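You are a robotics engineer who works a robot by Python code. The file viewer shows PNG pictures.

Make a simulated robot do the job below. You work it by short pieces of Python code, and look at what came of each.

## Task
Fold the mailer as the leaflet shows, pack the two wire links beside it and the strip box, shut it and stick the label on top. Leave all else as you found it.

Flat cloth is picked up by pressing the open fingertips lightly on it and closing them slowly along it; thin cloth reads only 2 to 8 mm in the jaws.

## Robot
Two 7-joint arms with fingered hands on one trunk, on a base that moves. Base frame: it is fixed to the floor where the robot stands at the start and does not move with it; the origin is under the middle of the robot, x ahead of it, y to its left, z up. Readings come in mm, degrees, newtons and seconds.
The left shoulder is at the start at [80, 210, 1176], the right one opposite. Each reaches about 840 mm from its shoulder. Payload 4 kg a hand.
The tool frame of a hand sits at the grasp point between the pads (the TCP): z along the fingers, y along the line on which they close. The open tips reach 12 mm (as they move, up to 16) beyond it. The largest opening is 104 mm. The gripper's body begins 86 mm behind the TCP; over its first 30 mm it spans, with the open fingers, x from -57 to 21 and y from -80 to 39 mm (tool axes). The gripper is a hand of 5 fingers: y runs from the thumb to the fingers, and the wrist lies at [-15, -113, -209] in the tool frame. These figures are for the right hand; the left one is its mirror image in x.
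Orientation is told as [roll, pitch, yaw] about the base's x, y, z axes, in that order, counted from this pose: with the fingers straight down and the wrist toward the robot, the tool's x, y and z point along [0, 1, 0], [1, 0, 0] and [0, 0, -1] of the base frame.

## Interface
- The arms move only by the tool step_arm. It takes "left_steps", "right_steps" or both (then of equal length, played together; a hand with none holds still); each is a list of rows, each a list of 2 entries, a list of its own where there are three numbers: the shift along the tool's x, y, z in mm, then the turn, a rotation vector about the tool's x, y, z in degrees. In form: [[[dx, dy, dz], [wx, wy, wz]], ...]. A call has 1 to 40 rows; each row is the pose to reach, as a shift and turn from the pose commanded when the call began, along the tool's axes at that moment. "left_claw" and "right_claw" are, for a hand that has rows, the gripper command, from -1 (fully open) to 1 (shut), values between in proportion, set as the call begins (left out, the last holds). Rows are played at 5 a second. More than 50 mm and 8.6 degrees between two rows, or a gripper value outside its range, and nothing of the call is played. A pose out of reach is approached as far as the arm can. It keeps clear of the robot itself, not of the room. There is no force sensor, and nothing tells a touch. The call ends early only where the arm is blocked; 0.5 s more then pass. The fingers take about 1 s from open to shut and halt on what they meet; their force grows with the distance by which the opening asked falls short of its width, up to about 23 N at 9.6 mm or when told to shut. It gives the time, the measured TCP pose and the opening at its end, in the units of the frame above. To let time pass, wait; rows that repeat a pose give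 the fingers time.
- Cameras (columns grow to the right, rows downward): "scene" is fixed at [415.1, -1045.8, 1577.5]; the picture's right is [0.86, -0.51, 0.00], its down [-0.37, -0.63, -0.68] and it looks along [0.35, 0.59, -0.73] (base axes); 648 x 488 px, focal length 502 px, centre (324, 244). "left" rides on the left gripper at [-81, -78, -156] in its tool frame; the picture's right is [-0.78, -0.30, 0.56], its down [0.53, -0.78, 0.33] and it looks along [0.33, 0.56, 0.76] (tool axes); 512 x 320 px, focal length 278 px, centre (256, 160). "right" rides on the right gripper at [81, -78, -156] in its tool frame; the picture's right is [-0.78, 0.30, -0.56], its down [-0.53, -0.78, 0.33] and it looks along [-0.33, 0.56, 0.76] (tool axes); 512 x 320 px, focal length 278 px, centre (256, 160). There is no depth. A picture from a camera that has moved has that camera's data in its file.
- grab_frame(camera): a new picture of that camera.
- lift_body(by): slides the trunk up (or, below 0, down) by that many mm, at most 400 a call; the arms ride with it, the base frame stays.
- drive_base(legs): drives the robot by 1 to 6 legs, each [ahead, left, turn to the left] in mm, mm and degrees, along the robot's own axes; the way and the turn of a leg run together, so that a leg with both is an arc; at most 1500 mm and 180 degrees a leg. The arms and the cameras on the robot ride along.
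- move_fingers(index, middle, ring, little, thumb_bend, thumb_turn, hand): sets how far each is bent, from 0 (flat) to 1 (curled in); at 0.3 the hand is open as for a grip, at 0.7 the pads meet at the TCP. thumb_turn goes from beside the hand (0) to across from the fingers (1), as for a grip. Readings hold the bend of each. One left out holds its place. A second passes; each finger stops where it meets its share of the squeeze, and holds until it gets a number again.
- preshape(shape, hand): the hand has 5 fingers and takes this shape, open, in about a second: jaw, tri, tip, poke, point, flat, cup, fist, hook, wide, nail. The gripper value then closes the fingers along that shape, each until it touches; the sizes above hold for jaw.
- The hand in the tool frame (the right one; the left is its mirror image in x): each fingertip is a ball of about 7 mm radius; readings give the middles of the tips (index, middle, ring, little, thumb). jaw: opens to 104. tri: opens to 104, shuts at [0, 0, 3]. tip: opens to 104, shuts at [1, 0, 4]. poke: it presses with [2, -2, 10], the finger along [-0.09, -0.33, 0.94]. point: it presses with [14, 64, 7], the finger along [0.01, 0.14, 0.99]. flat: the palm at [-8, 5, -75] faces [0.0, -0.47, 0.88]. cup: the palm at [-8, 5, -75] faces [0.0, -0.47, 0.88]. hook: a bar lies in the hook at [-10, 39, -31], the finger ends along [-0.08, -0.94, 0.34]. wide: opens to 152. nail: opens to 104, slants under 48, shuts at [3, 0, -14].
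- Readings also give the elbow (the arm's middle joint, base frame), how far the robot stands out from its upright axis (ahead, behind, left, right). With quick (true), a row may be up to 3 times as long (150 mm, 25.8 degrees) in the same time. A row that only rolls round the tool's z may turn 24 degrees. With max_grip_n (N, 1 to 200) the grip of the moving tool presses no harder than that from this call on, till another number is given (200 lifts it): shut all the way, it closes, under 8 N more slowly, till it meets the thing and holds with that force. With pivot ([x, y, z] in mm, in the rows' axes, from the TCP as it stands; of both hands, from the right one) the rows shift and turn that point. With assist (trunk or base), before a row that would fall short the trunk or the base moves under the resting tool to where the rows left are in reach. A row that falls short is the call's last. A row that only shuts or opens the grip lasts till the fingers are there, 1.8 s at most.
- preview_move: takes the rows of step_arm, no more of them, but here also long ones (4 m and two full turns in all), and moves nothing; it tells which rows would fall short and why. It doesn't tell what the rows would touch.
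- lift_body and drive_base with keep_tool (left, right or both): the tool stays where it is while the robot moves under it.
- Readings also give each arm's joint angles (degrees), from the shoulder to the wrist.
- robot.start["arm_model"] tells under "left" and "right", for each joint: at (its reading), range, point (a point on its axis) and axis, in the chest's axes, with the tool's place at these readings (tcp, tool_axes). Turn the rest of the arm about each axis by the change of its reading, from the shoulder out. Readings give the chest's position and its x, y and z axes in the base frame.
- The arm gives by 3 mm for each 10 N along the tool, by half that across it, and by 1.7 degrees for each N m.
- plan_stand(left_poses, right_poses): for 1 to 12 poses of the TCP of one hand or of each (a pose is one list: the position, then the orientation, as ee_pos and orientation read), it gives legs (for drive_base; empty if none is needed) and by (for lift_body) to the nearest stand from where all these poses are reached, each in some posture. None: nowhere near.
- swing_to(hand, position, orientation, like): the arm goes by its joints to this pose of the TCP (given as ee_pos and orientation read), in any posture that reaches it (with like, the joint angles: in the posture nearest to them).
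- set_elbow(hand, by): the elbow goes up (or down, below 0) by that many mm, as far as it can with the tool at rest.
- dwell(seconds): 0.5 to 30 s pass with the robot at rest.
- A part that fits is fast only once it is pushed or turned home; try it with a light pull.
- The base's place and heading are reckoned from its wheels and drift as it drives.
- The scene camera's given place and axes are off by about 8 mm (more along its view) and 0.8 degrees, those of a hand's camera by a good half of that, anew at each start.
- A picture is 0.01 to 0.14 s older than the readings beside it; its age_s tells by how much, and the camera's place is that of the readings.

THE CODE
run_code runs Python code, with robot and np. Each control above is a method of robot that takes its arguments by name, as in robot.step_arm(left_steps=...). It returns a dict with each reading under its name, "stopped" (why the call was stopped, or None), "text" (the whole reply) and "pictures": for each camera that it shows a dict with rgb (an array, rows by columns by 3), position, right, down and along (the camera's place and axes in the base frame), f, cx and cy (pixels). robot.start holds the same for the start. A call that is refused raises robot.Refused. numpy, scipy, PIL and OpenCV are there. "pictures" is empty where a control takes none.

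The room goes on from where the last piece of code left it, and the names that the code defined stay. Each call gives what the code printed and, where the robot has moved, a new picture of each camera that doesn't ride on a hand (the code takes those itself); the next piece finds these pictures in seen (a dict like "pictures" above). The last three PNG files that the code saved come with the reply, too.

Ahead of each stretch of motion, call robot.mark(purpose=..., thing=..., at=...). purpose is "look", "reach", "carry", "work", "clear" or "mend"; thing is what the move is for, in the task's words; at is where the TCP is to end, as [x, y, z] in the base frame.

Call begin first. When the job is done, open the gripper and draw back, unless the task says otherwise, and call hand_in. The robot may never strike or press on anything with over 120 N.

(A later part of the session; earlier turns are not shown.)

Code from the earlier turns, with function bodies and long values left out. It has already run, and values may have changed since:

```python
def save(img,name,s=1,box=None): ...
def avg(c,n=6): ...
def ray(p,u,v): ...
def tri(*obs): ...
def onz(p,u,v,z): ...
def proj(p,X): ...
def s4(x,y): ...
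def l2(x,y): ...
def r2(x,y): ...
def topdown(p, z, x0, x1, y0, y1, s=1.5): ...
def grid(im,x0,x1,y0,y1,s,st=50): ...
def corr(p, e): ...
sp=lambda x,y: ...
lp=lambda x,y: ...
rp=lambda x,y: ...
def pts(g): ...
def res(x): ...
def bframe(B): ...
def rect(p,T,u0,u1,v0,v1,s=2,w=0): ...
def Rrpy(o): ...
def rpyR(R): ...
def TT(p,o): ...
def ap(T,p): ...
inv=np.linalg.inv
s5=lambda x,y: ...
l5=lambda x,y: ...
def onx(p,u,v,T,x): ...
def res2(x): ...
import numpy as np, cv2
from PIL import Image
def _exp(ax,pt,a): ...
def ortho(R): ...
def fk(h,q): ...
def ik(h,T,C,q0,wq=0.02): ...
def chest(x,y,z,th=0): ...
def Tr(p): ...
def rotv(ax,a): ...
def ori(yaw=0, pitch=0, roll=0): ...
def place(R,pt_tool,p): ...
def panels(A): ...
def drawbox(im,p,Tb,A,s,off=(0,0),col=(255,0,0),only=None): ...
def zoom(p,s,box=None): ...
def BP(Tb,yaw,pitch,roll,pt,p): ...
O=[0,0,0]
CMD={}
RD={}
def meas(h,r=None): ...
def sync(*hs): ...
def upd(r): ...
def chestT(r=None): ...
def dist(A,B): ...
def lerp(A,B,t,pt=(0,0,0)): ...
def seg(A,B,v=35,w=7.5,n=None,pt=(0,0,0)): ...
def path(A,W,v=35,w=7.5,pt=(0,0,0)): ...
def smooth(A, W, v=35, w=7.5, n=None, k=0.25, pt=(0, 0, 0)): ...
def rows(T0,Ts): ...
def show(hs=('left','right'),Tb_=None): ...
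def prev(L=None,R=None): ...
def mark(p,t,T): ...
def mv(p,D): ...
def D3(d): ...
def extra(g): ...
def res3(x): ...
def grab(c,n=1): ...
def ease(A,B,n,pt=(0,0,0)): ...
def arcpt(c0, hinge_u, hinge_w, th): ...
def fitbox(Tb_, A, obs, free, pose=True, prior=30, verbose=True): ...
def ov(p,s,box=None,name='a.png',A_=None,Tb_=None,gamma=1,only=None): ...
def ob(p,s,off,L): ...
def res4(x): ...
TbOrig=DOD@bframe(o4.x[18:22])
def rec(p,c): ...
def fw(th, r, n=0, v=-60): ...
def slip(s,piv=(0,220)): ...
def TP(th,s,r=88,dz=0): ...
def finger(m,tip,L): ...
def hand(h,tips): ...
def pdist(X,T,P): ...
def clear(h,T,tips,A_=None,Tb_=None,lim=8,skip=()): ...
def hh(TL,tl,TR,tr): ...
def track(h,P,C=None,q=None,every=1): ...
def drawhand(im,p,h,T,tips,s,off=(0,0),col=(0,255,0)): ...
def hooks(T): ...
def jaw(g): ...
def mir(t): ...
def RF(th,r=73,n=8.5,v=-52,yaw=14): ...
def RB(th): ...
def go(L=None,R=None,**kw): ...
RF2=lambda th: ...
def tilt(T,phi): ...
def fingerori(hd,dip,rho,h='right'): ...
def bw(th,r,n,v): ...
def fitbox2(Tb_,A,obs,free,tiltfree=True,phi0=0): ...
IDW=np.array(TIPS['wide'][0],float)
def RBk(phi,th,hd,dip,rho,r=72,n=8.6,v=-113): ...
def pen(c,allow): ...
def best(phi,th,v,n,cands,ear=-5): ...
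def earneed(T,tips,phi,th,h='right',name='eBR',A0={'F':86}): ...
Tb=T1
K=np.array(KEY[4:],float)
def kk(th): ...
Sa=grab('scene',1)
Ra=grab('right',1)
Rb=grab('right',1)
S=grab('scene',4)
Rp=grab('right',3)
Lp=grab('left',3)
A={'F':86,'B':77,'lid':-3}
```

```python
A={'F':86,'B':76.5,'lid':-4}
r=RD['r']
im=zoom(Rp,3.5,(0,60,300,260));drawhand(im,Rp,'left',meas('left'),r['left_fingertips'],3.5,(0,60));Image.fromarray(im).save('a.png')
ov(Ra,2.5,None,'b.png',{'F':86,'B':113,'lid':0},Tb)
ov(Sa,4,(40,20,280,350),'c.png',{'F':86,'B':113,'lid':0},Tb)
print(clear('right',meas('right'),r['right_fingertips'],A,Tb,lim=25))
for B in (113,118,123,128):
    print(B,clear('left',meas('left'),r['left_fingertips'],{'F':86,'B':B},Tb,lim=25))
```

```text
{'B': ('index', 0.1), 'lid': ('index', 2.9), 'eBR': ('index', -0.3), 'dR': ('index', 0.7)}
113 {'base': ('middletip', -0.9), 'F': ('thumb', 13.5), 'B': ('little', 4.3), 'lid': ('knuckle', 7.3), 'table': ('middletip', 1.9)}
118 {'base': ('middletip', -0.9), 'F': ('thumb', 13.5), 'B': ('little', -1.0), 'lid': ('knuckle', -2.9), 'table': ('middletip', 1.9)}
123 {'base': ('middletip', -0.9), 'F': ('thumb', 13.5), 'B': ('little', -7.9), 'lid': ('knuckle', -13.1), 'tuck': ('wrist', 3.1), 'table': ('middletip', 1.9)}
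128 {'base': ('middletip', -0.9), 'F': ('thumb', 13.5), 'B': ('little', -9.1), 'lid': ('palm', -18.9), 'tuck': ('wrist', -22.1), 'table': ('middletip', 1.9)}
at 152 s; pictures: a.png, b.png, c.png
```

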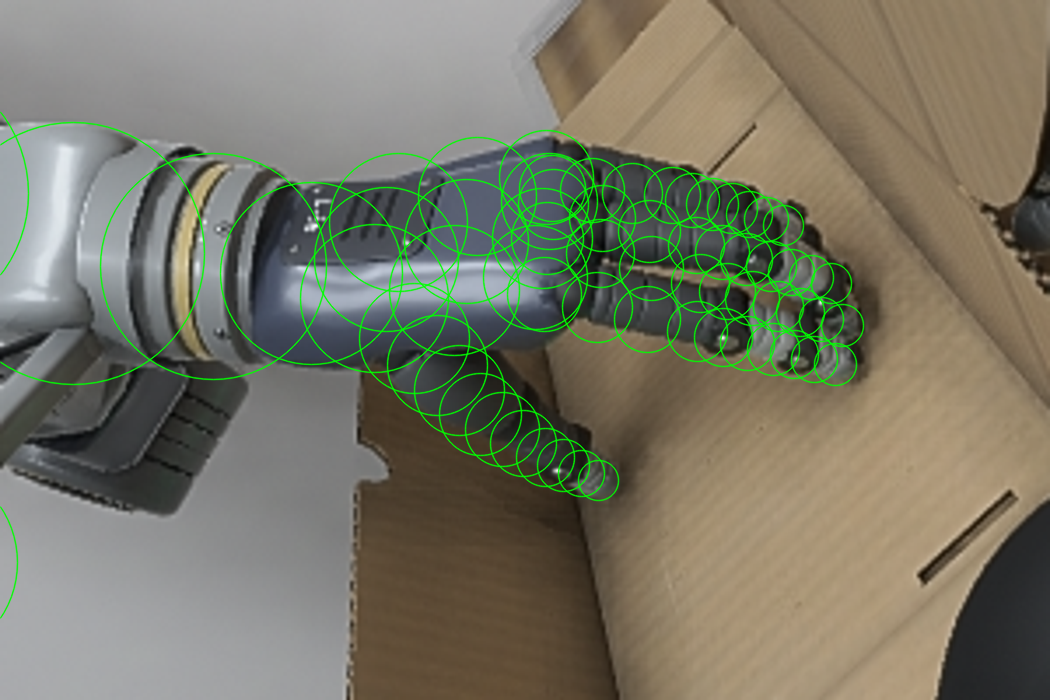

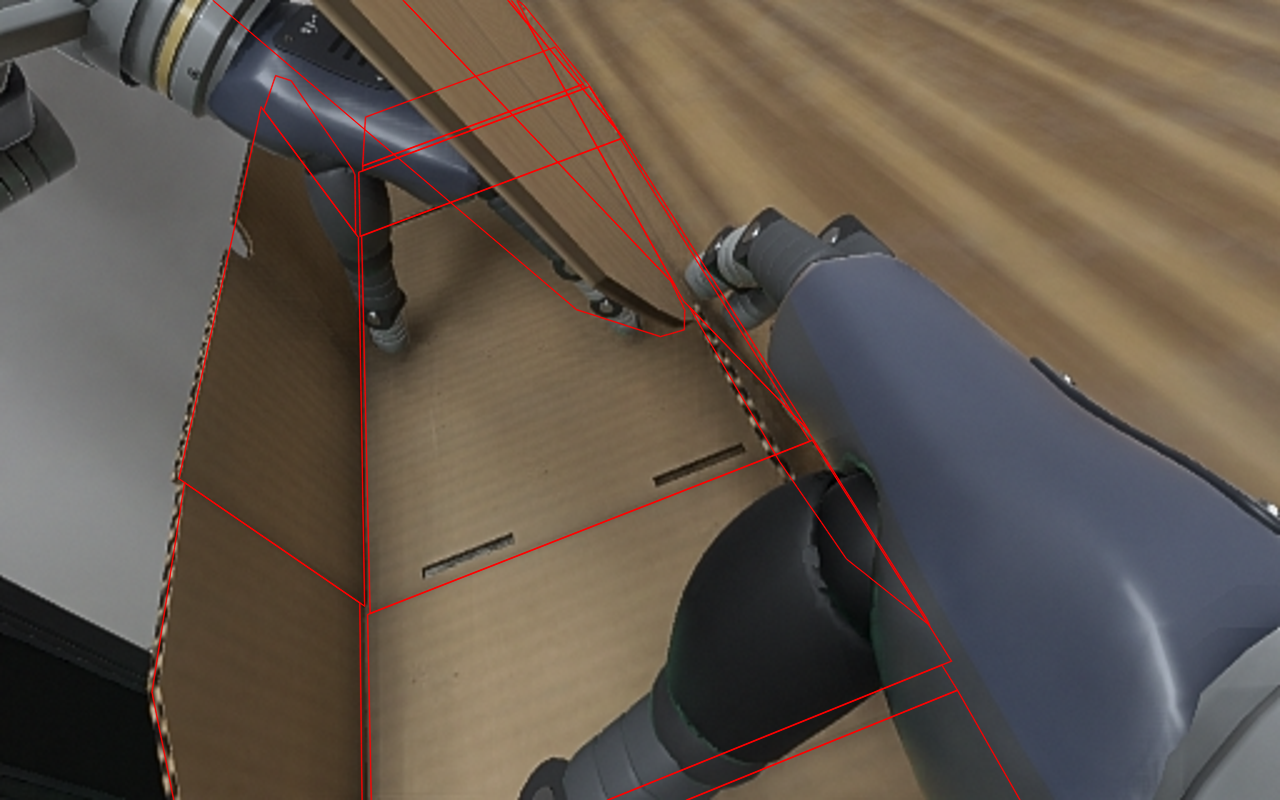

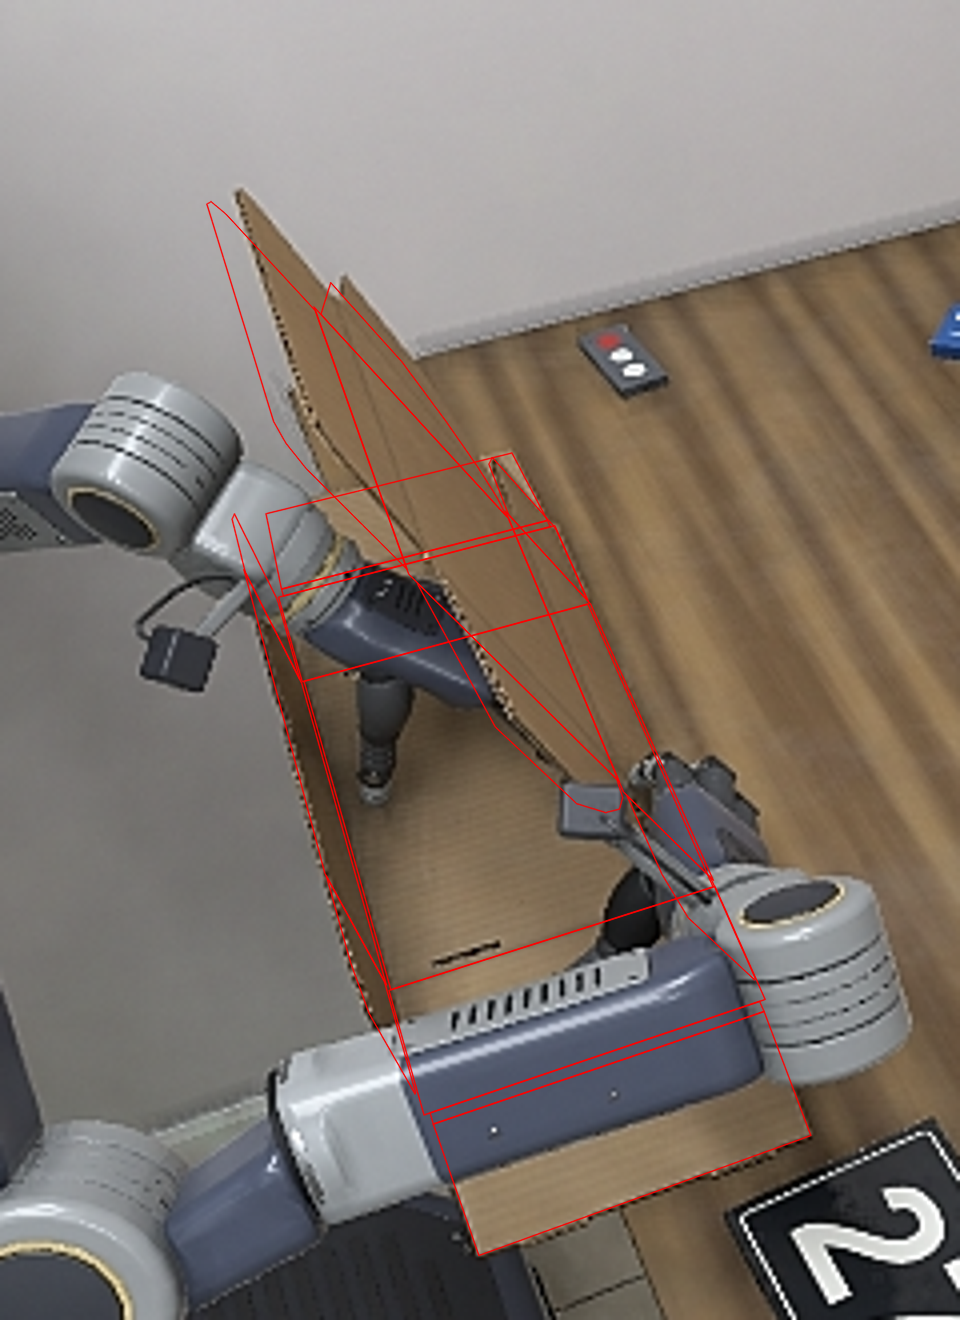

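```python
for gap in (104,84,70,56):
  for yaw in (-20,-10,0):
    best_=None
    for u in np.arange(-10,-50,-2.):
        T=BP(Tb,yaw,-3,0,O,[u,-15,13.5])
        tp=mir(jaw(gap))
        c=clear('left',T,tp,{'F':86,'B':126,'lid':-3},Tb,lim=60,skip=('table','base'))
        if c['F'][1]<3: break
        best_=(u,{k:c[k] for k in ('F','B','lid','tuck')},ap(inv(Tb)@T,tp)[[0,1,4]].round(0).tolist())
    print(gap,yaw,best_)
for th in (113,120,126,130):
    for rho in (-33,-40,-46,-50):
      for dip in (20,24,28):
        T=RBk(0,th,89,dip,rho,r=72)
        c=clear('right',T,'wide',{'F':86,'B':th,'lid':-3},Tb,lim=6)
        print(th,rho,dip,c)
```

```text
104 -20 (np.float64(-18.0), {'F': ('thumbtip', 4.9), 'B': ('little', -0.6), 'lid': ('knuckle', -12.9), 'tuck': ('wrist', -6.0)}, [[34.0, -40.0, 7.0], [41.0, -25.0, 6.0], [-74.0, 6.0, 15.0]])
104 -10 (np.float64(-16.0), {'F': ('thumbtip', 4.2), 'B': ('ring', 1.9), 'lid': ('knuckle', -10.6), 'tuck': ('wrist', 0.4)}, [[40.0, -31.0, 7.0], [44.0, -14.0, 6.0], [-75.0, -5.0, 15.0]])
104 0 (np.float64(-16.0), {'F': ('thumbtip', 3.3), 'B': ('middle', 5.4), 'lid': ('knuckle', -6.8), 'tuck': ('flange', 5.9)}, [[42.0, -21.0, 7.0], [43.0, -4.0, 6.0], [-76.0, -15.0, 15.0]])
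84 -20 (np.float64(-28.0), {'F': ('thumb', 3.3), 'B': ('little', 6.1), 'lid': ('knuckle', -4.5), 'tuck': ('wrist', 2.4)}, [[15.0, -37.0, 6.0], [21.0, -21.0, 5.0], [-75.0, 2.0, 12.0]])
84 -10 (np.float64(-26.0), {'F': ('thumb', 3.1), 'B': ('little', 9.0), 'lid': ('knuckle', -2.2), 'tuck': ('wrist', 8.8)}, [[20.0, -29.0, 6.0], [24.0, -13.0, 5.0], [-75.0, -6.0, 12.0]])
84 0 (np.float64(-24.0), {'F': ('thumb', 4.5), 'B': ('middle', 12.9), 'lid': ('knuckle', -0.1), 'tuck': ('flange', 12.3)}, [[24.0, -21.0, 6.0], [25.0, -4.0, 5.0], [-74.0, -15.0, 12.0]])
70 -20 (np.float64(-32.0), {'F': ('thumb', 3.6), 'B': ('little', 10.1), 'lid': ('knuckle', -1.2), 'tuck': ('wrist', 5.7)}, [[4.0, -35.0, 5.0], [11.0, -19.0, 4.0], [-73.0, -0.0, 10.0]])
70 -10 (np.float64(-30.0), {'F': ('thumb', 3.7), 'B': ('little', 13.2), 'lid': ('knuckle', 1.2), 'tuck': ('wrist', 12.1)}, [[9.0, -28.0, 5.0], [13.0, -11.0, 4.0], [-73.0, -7.0, 10.0]])
70 0 (np.float64(-30.0), {'F': ('thumb', 3.1), 'B': ('middle', 18.9), 'lid': ('knuckle', 4.9), 'tuck': ('flange', 17.3)}, [[11.0, -21.0, 5.0], [12.0, -4.0, 4.0], [-73.0, -15.0, 10.0]])
56 -20 (np.float64(-36.0), {'F': ('thumb', 4.0), 'B': ('little', 15.2), 'lid': ('knuckle', 2.2), 'tuck': ('wrist', 9.1)}, [[-6.0, -32.0, 5.0], [0.0, -16.0, 4.0], [-70.0, -3.0, 9.0]])
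56 -10 (np.float64(-34.0), {'F': ('thumb', 4.3), 'B': ('little', 18.4), 'lid': ('knuckle', 4.5), 'tuck': ('wrist', 15.5)}, [[-1.0, -27.0, 5.0], [2.0, -10.0, 4.0], [-70.0, -9.0, 9.0]])
56 0 (np.float64(-34.0), {'F': ('thumb', 3.8), 'B': ('middle', 23.9), 'lid': ('knuckle', 8.3), 'tuck': ('flange', 20.6)}, [[0.0, -21.0, 5.0], [1.0, -4.0, 4.0], [-70.0, -15.0, 9.0]])
113 -33 20 {'B': ('indextip', 0.0), 'eBR': ('index', 2.8)}
113 -33 24 {'B': ('indextip', 0.0), 'eBR': ('index', 3.3)}
113 -33 28 {'B': ('indextip', 0.0), 'eBR': ('index', 3.8)}
113 -40 20 {'B': ('indextip', 0.0), 'eBR': ('index', 2.8)}
113 -40 24 {'B': ('indextip', 0.0), 'eBR': ('index', 3.3)}
113 -40 28 {'B': ('indextip', 0.0), 'eBR': ('index', 3.8)}
113 -46 20 {'B': ('indextip', 0.0), 'eBR': ('index', 2.7)}
113 -46 24 {'B': ('indextip', 0.0), 'eBR': ('index', 3.2)}
113 -46 28 {'B': ('indextip', 0.0), 'eBR': ('index', 3.7)}
113 -50 20 {'B': ('indextip', 0.0), 'eBR': ('index', 2.7)}
113 -50 24 {'B': ('indextip', 0.0), 'eBR': ('index', 3.2)}
113 -50 28 {'B': ('indextip', 0.0), 'eBR': ('index', 3.7)}
120 -33 20 {'B': ('indextip', 0.0), 'eBR': ('index', 3.4)}
120 -33 24 {'B': ('indextip', 0.0), 'eBR': ('index', 4.0)}
120 -33 28 {'B': ('indextip', 0.0), 'eBR': ('index', 4.6)}
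120 -40 20 {'B': ('indextip', 0.0), 'eBR': ('index', 3.4)}
120 -40 24 {'B': ('indextip', 0.0), 'eBR': ('index', 4.0)}
120 -40 28 {'B': ('indextip', 0.0), 'eBR': ('index', 4.6)}
120 -46 20 {'B': ('indextip', 0.0), 'eBR': ('index', 3.4)}
120 -46 24 {'B': ('indextip', 0.0), 'eBR': ('index', 3.9)}
120 -46 28 {'B': ('indextip', 0.0), 'eBR': ('index', 4.5)}
120 -50 20 {'B': ('indextip', 0.0), 'eBR': ('index', 3.3)}
120 -50 24 {'B': ('indextip', 0.0), 'eBR': ('index', 3.9)}
120 -50 28 {'B': ('indextip', 0.0), 'eBR': ('index', 4.5)}
126 -33 20 {'B': ('middletip', -1.3), 'eBR': ('ringtip', 1.7)}
126 -33 24 {'B': ('middletip', -1.1), 'eBR': ('ringtip', 1.4)}
126 -33 28 {'B': ('middletip', -0.9), 'eBR': ('ringtip', 1.5)}
126 -40 20 {'B': ('indextip', 0.0), 'eBR': ('index', 3.9)}
126 -40 24 {'B': ('indextip', 0.0), 'eBR': ('index', 4.5)}
126 -40 28 {'B': ('indextip', 0.0), 'eBR': ('index', 5.2)}
126 -46 20 {'B': ('indextip', 0.0), 'eBR': ('index', 3.8)}
126 -46 24 {'B': ('indextip', 0.0), 'eBR': ('index', 4.5)}
126 -46 28 {'B': ('indextip', 0.0), 'eBR': ('index', 5.2)}
126 -50 20 {'B': ('indextip', 0.0), 'eBR': ('index', 3.8)}
126 -50 24 {'B': ('indextip', 0.0), 'eBR': ('index', 4.5)}
126 -50 28 {'B': ('indextip', 0.0), 'eBR': ('index', 5.2)}
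130 -33 20 {'B': ('middletip', -2.5), 'eBR': ('ringtip', -0.2)}
130 -33 24 {'B': ('middletip', -2.2), 'eBR': ('ringtip', -0.6)}
130 -33 28 {'B': ('middletip', -2.0), 'eBR': ('ringtip', -0.6)}
130 -40 20 {'B': ('middletip', -0.4), 'eBR': ('ringtip', 3.7)}
130 -40 24 {'B': ('middletip', -0.2), 'eBR': ('ringtip', 3.4)}
130 -40 28 {'B': ('middletip', -0.0), 'eBR': ('ringtip', 3.5)}
130 -46 20 {'B': ('indextip', 0.0), 'eBR': ('index', 4.2)}
130 -46 24 {'B': ('indextip', 0.0), 'eBR': ('index', 4.9)}
130 -46 28 {'B': ('indextip', 0.0), 'eBR': ('index', 5.6)}
130 -50 20 {'B': ('indextip', 0.0), 'eBR': ('index', 4.1)}
130 -50 24 {'B': ('indextip', 0.0), 'eBR': ('index', 4.9)}
130 -50 28 {'B': ('indextip', 0.0), 'eBR': ('index', 5.6)}
at 152 s; pictures: none, as the robot has not moved
```

```python
R1=RBk(*kk(87),r=74,n=34)
Lup=Tr([0,0,13])@CMD['left']
gapH=66
LH=BP(Tb,-6,-3,0,O,[-30,-22,11.0])
tp=mir(jaw(gapH));print(ap(inv(Tb)@LH,tp).round(1))
LHup=Tr([0,0,12])@LH
print(clear('left',LH,tp,{'F':86,'B':126,'lid':-3},Tb,lim=20))
print(clear('right',R1,'wide',{'F':86,'B':68,'lid':-3},Tb,lim=10))
RT=RBk(0,126,89,25,-43)
print(hh(LH,tp,RT,'wide'))
prev([Lup,LHup,LH],[R1]+[RBk(*kk(t)) for t in (80,90,103,113)]+[RT])
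_=track('right',[R1]+[RBk(*kk(t)) for t in (80,90,103,113)]+[RT])
```

```text
[[  8.2 -32.    2.3]
 [ 10.5 -15.2   1.7]
 [ 13.4   1.2   5.7]
 [ 14.7  16.1  22.1]
 [-71.  -17.7   7.6]]
{'base': ('middletip', -8.3), 'F': ('thumb', 4.5), 'B': ('little', 17.1), 'lid': ('knuckle', 3.9), 'tuck': ('wrist', 16.1), 'table': ('middletip', -5.5)}
{'B': ('index', -2.1), 'lid': ('index', -0.4), 'eBR': ('index', -1.5), 'dR': ('index', -3.9)}
(79, 'index', 'indextip')
left every row is in reach
left fingertips at the last pose, as now bent (base frame): [[551.0, -187.0, 787.0], [556.0, -171.0, 785.0], [559.0, -155.0, 789.0], [561.0, -139.0, 808.0], [437.0, -157.0, 794.0]]
right every row is in reach
right fingertips at the last pose, as now bent (base frame): [[569.0, -270.0, 848.0], [580.0, -275.0, 836.0], [593.0, -284.0, 828.0], [610.0, -303.0, 830.0], [477.0, -407.0, 830.0]]
   right 0 e 0.0 [  59.   43.  -65.   61.  105. -102.  -14.] elb [ 337. -509.  949.] wr [ 635. -543.  935.]
   right 1 e 0.0 [  64.   41.  -70.   64.  107. -102.   -8.] elb [ 318. -510.  945.] wr [ 616. -543.  925.]
   right 2 e 0.0 [  67.   41.  -72.   69.  105. -101.  -15.] elb [ 308. -514.  945.] wr [ 607. -539.  937.]
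   right 3 e 0.0 [  71.   40.  -74.   75.  101. -100.  -25.] elb [ 295. -514.  943.] wr [ 595. -533.  952.]
   right 4 e 0.0 [ 75.  39. -75.  79.  97. -99. -32.] elb [ 280. -510.  938.] wr [ 580. -528.  958.]
   right 5 e 0.0 [ 78.  37. -78.  83.  93. -99. -41.] elb [ 267. -505.  934.] wr [ 566. -523.  961.]
at 152 s; pictures: scene
```

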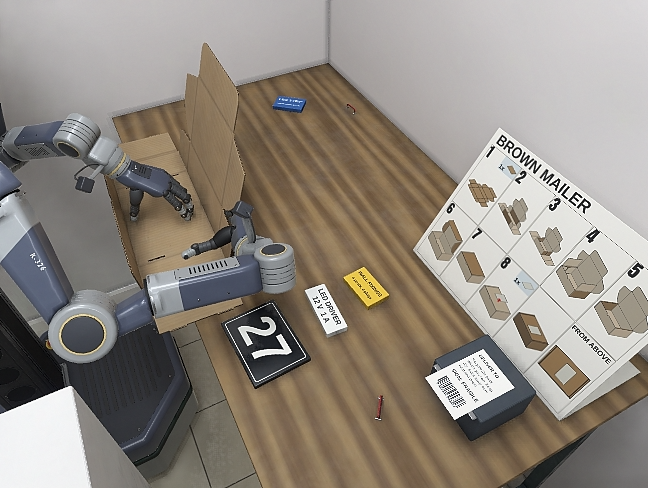

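```python
R1=RBk(*kk(67))
print(clear('right',R1,'wide',{'F':86,'B':67,'lid':-3},Tb,lim=10))
mark('reach','mailer base (hold it down)',LH)
go([lerp(CMD['left'],Lup,0.3),Lup],seg(CMD['right'],R1,n=2))
LH=BP(Tb,-6,-3,0,O,[-30,-22,11.5])
go([lerp(Lup,LHup,0.5),Tr([0,0,11])@LH,Tr([0,0,5])@LH,LH],None,lc=1-2*gapH/104)
show()
S=grab('scene',4);Rp=grab('right',3);Lp=grab('left',3)
A={'F':86,'B':76.5,'lid':-4}
ov(S,4,(80,20,280,350),'a.png',A,Tb)
ov(Rp,2.5,None,'b.png',A,Tb)
ov(Lp,2.5,None,'c.png',A,Tb)
```

```text
{'B': ('index', -1.3), 'lid': ('index', 6.2), 'eBR': ('index', -3.3), 'dR': ('index', 4.9)}
left tcp(box) [-26.5 -22.   15.6] err [3.5 0.  4.1] [-0.3 -0.9  0.1] gap 52.1 jaw bend [0.49, 0.48, 0.45, 0.44, 0.47, 1.0]
   tips tool [[-5.3, 33.9, 3.3], [11.4, 34.7, 3.3], [27.1, 40.1, -0.1], [41.4, 42.9, -11.5], [-1.3, -28.1, 4.1]]
   tips box [[6.5, -30.7, 11.1], [9.0, -14.2, 11.0], [16.1, 0.9, 14.1], [20.8, 14.8, 25.4], [-54.7, -20.4, 12.5]]
   q [-29.0, 0.3, -31.3, 112.2, -26.6, -89.0, 46.9] elbow [279.2, 112.6, 875.4]
right tcp(box) [  59.7 -162.2   87.9] err [ 0.1 -1.6 -0.4] [-0.1 -0.   0. ] gap 151.4 wide bend [0.14, 0.16, 0.13, 0.0, 0.0, 1.0]
   tips tool [[6.4, 83.0, -13.5], [-10.4, 83.0, -12.6], [-27.0, 82.4, -17.4], [-45.8, 76.3, -36.1], [0.0, -83.4, -15.5]]
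   tips box [[125.0, -114.1, 64.7], [120.7, -118.4, 49.0], [120.2, -126.8, 33.9], [125.7, -149.2, 19.4], [16.6, -228.6, 118.4]]
   q [59.6, 38.6, -62.9, 58.8, 106.5, -104.5, 1.7] elbow [327.1, -492.7, 933.7]
clock 154.6 chest [194.1, -113.9, 1177.2]
at 155 s; pictures: scene, a.png, b.png, c.png
```

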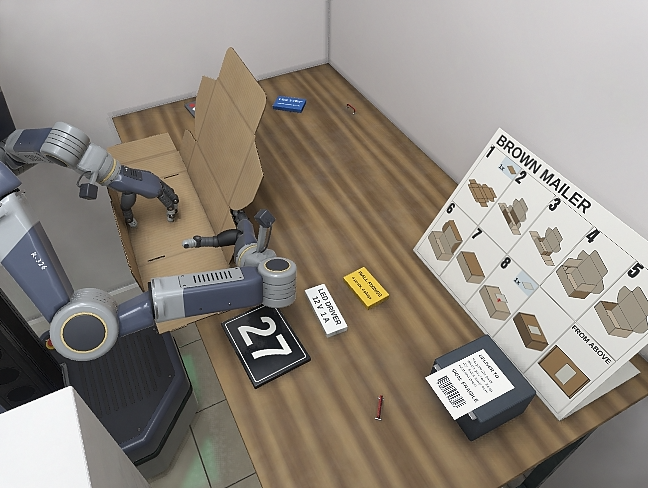

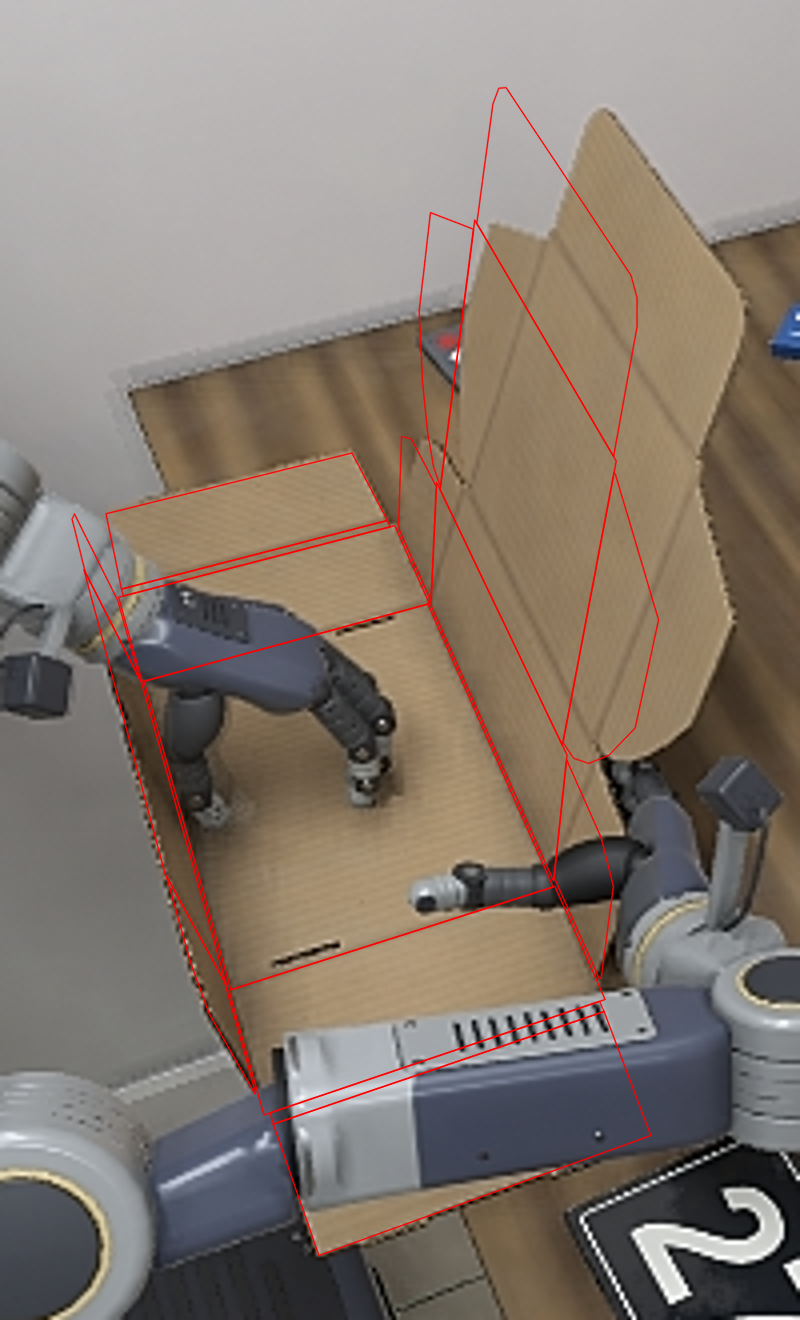

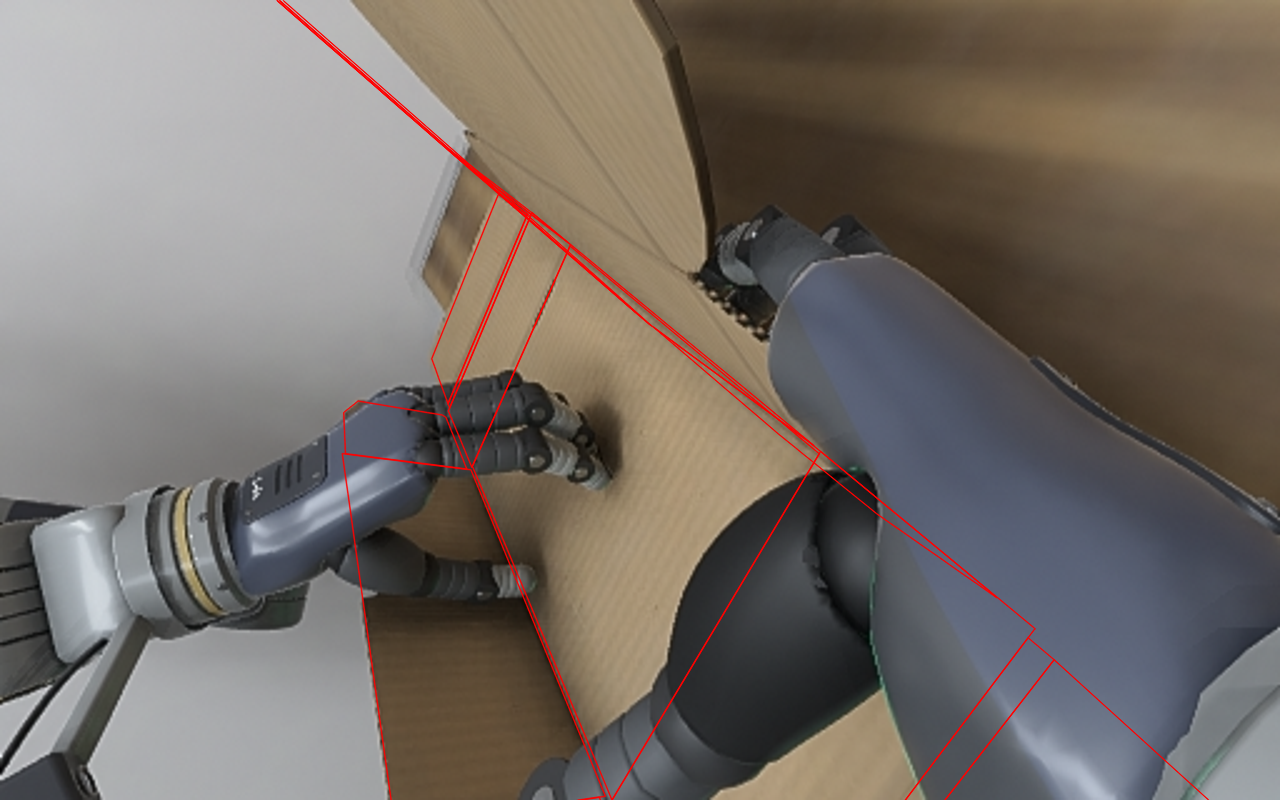

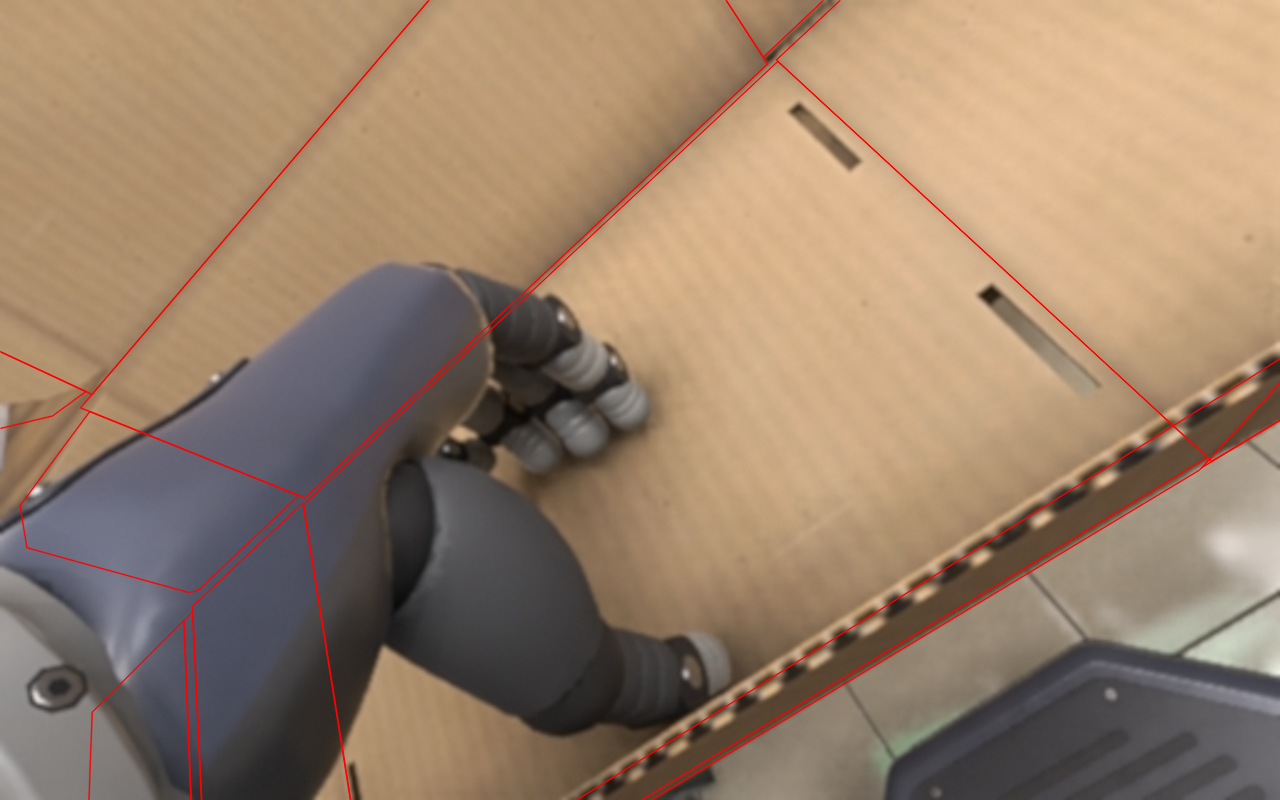

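```python
A={'F':86,'B':65.5,'lid':-7,'tuck':-1}
ov(S,5,(150,30,290,290),'a.png',A,Tb)
ov(Rp,4,(130,0,380,220),'b.png',A,Tb)
ov(Lp,2.5,None,'c.png',A,Tb)
```

```text
at 155 s; pictures: a.png, b.png, c.png
```

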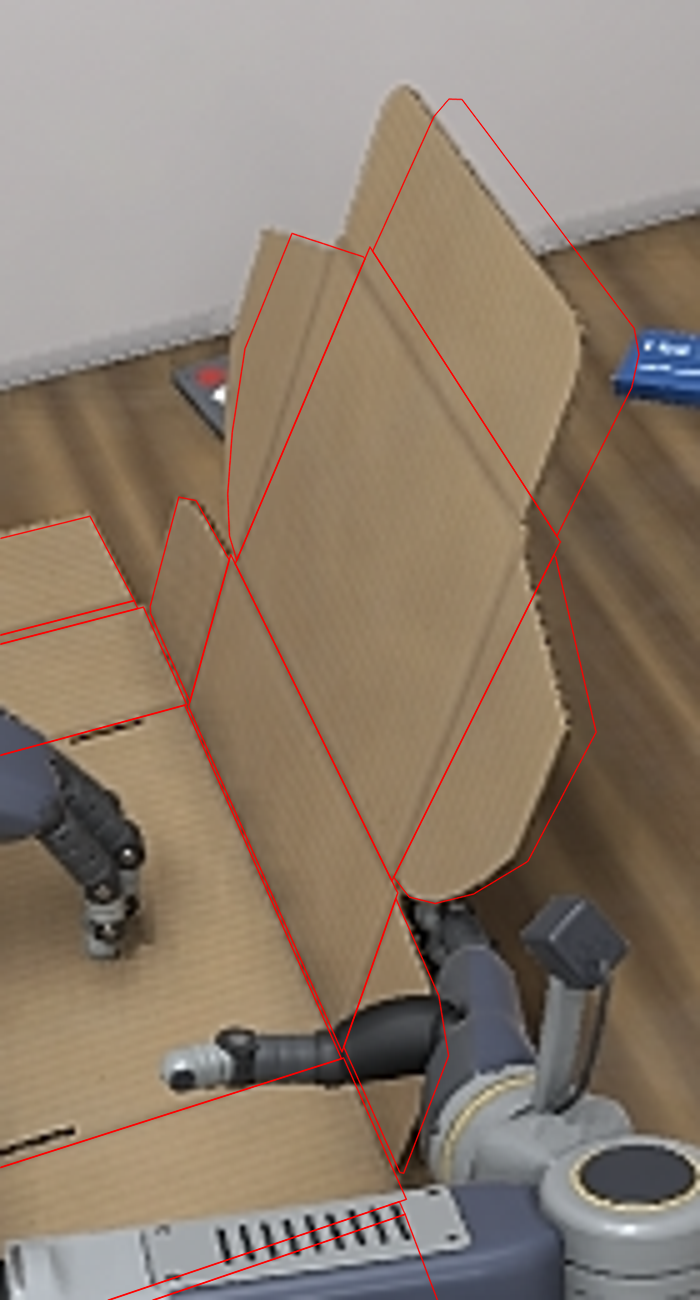

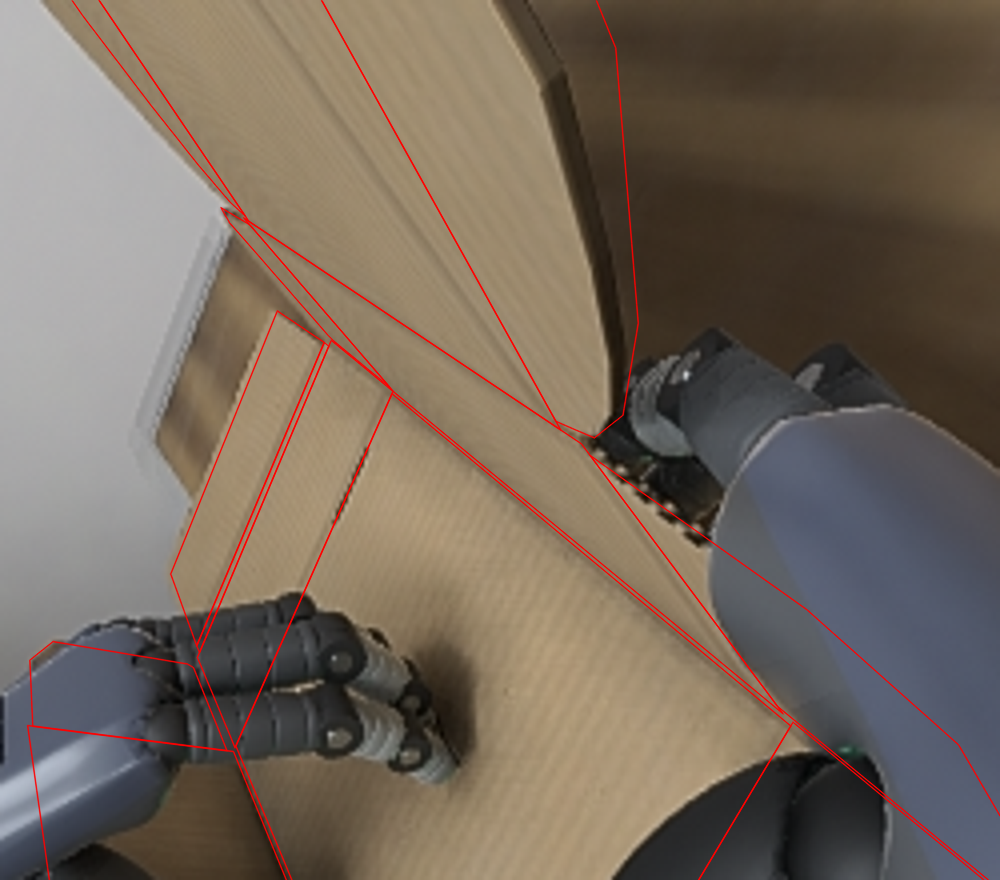

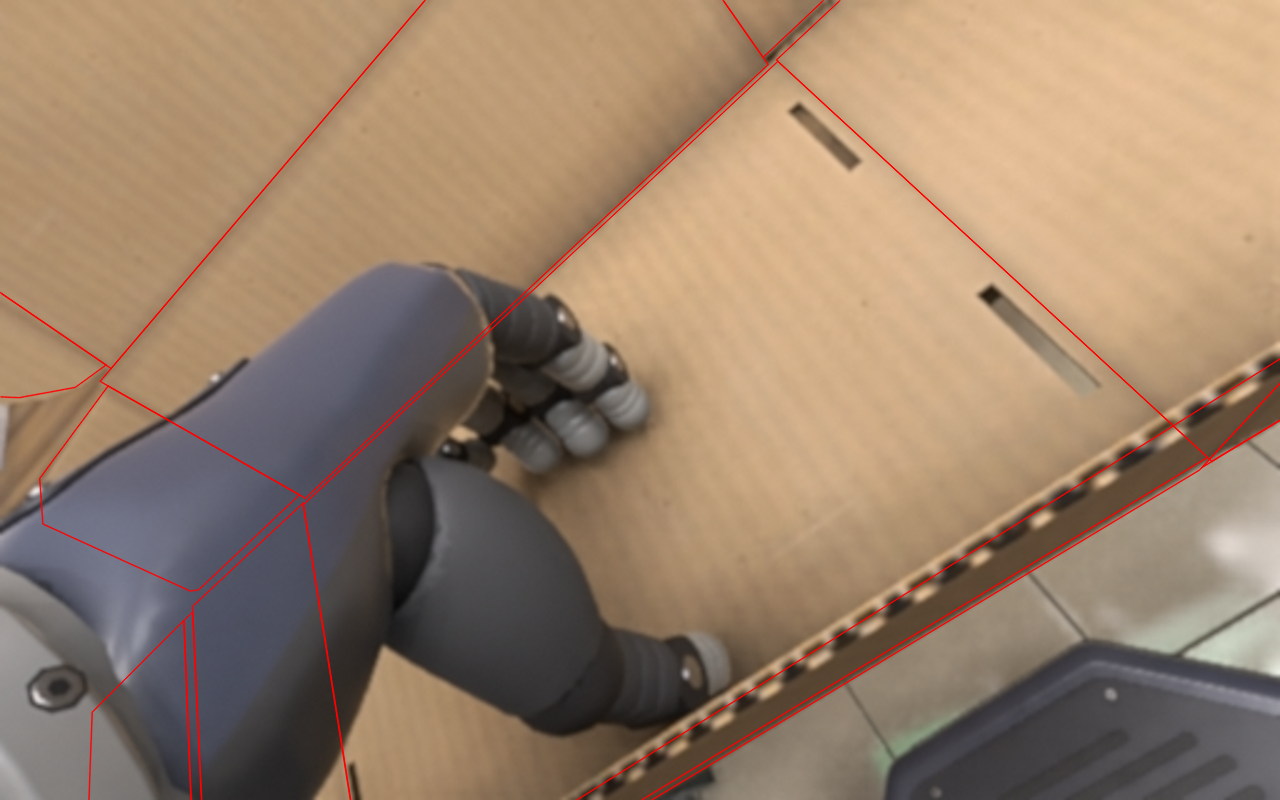

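```python
r=RD['r']
for B in (120,124,128,132):
    print(B,clear('left',meas('left'),r['left_fingertips'],{'F':86,'B':B,'lid':-3.3,'tuck':-1},Tb,lim=25,skip=('table','base')))
im=zoom(Rp,4,(0,100,260,320));drawhand(im,Rp,'left',meas('left'),r['left_fingertips'],4,(0,100));Image.fromarray(im).save('a.png')
ov(Rp,4,(0,100,260,320),'b.png',gamma=0.7)
ov(S,7,(60,120,200,250),'c.png',gamma=0.7)
```

```text
120 {'F': ('thumb', 11.1), 'B': ('ring', 17.9), 'lid': ('knuckle', 13.2)}
124 {'F': ('thumb', 11.1), 'B': ('ring', 12.1), 'lid': ('knuckle', 4.3), 'tuck': ('flange', 24.4)}
128 {'F': ('thumb', 11.1), 'B': ('ring', 6.2), 'lid': ('knuckle', -4.8), 'tuck': ('wrist', 5.7)}
132 {'F': ('thumb', 11.1), 'B': ('ring', 0.2), 'lid': ('knuckle', -14.0), 'tuck': ('wrist', -15.8), 'dR': ('cam', 20.5)}
at 155 s; pictures: a.png, b.png, c.png
```

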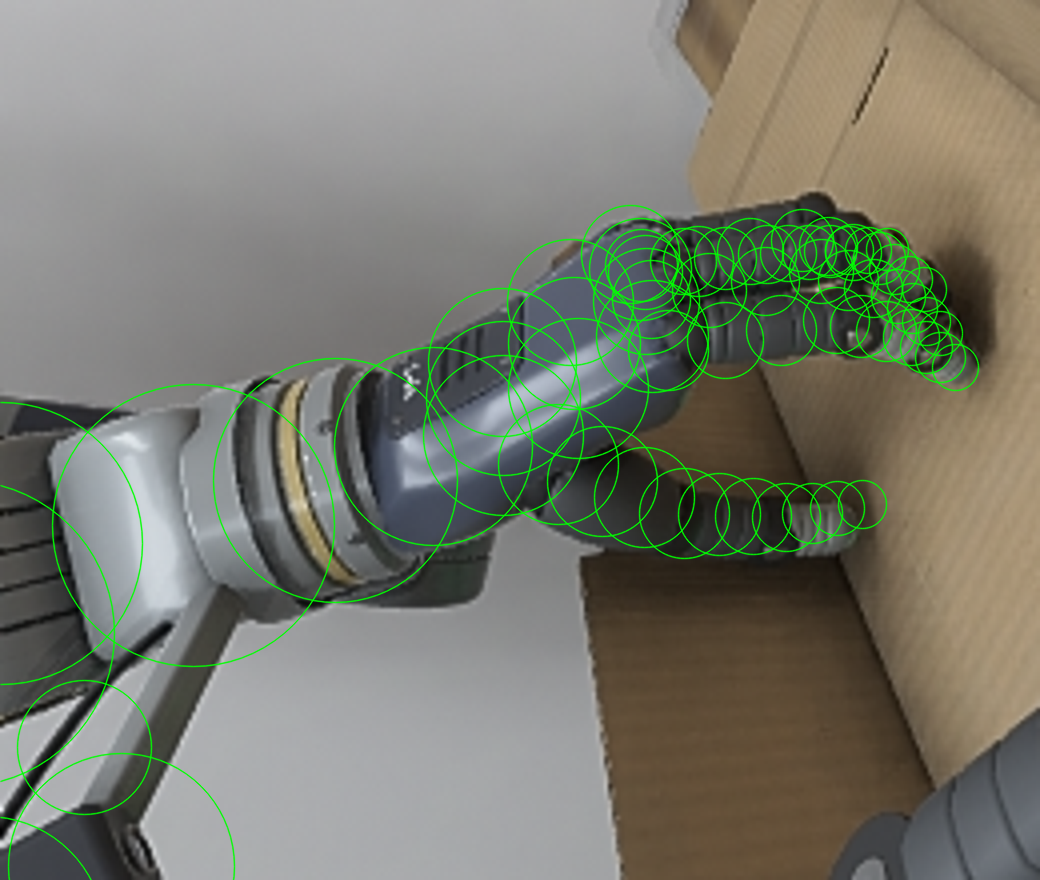

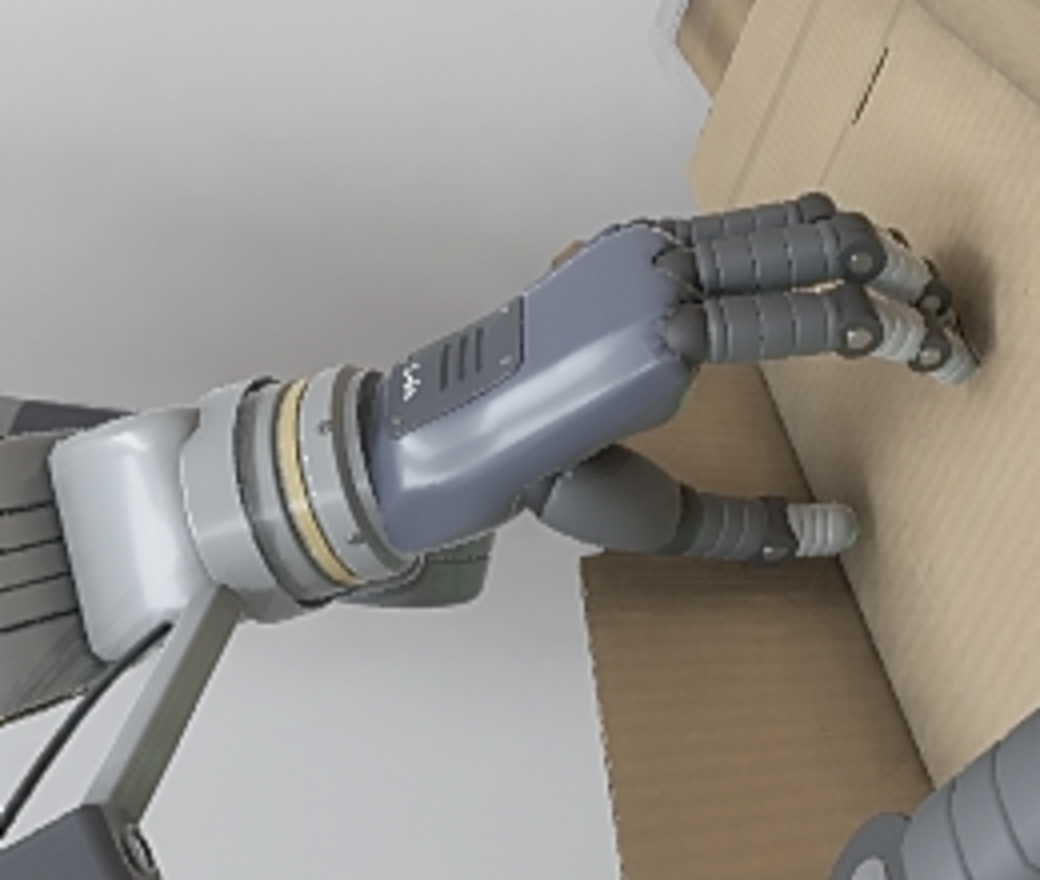

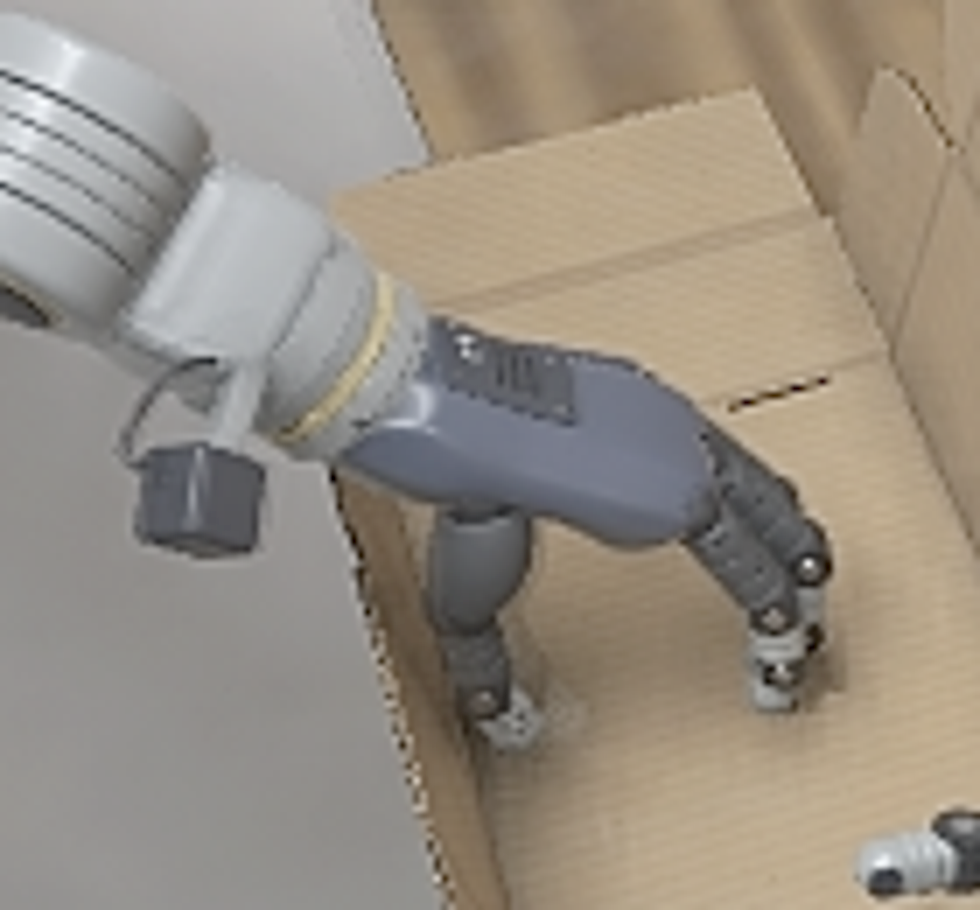

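```python
K=np.vstack([K,[0,127,89,25,-44]]) if K[-1,1]<120 else K
LH2=BP(Tb,-6,-3.5,0,O,[-32,-22,9.0])
ths=[72,80,88,96,104,111,117,122,125.5,126.5]
P=[RBk(*kk(t)) for t in ths]
mark('work','mailer back wall (fold up)',P[-1])
go([LH2],P)
show()
Sa2=grab('scene',3);Ra2=grab('right',2)
A={'F':86,'B':126,'lid':-3.3,'tuck':-1}
ov(Sa2,4,(20,40,260,350),'a.png',A,Tb)
ov(Ra2,2.5,None,'b.png',A,Tb)
```

```text
left tcp(box) [-31.  -23.   15.6] err [ 1.  -1.   6.6] [-0.4 -1.3  0.2] gap 65.3 jaw bend [0.46, 0.45, 0.45, 0.44, 0.44, 0.99]
   tips tool [[-6.0, 38.0, 3.6], [10.9, 39.9, 4.0], [27.1, 40.1, -0.1], [41.4, 42.9, -11.5], [0.5, -41.7, 3.2]]
   tips box [[6.0, -32.8, 10.6], [9.6, -16.2, 10.0], [11.6, -0.1, 14.0], [16.2, 13.8, 25.2], [-72.6, -18.3, 14.0]]
   q [-29.3, 0.2, -31.6, 112.3, -26.7, -89.5, 47.2] elbow [274.4, 108.3, 876.8]
right tcp(box) [  10.  -180.7   45.1] err [ 1.6 -0.   0. ] [ 0.2 -0.3 -0.1] gap 151.7 wide bend [0.14, 0.16, 0.13, 0.0, 0.0, 1.0]
   tips tool [[6.7, 82.8, -15.2], [-10.4, 83.0, -12.6], [-27.0, 82.4, -17.4], [-46.2, 77.1, -37.3], [0.0, -83.4, -15.5]]
   tips box [[54.4, -113.1, 69.2], [64.9, -117.3, 56.1], [78.5, -125.0, 48.8], [99.7, -143.4, 50.6], [-23.0, -258.8, 48.3]]
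   q [75.9, 31.5, -69.1, 83.5, 87.0, -104.0, -42.0] elbow [270.7, -479.3, 916.7]
clock 157.6 chest [193.2, -113.9, 1176.4]
at 158 s; pictures: scene, a.png, b.png
```

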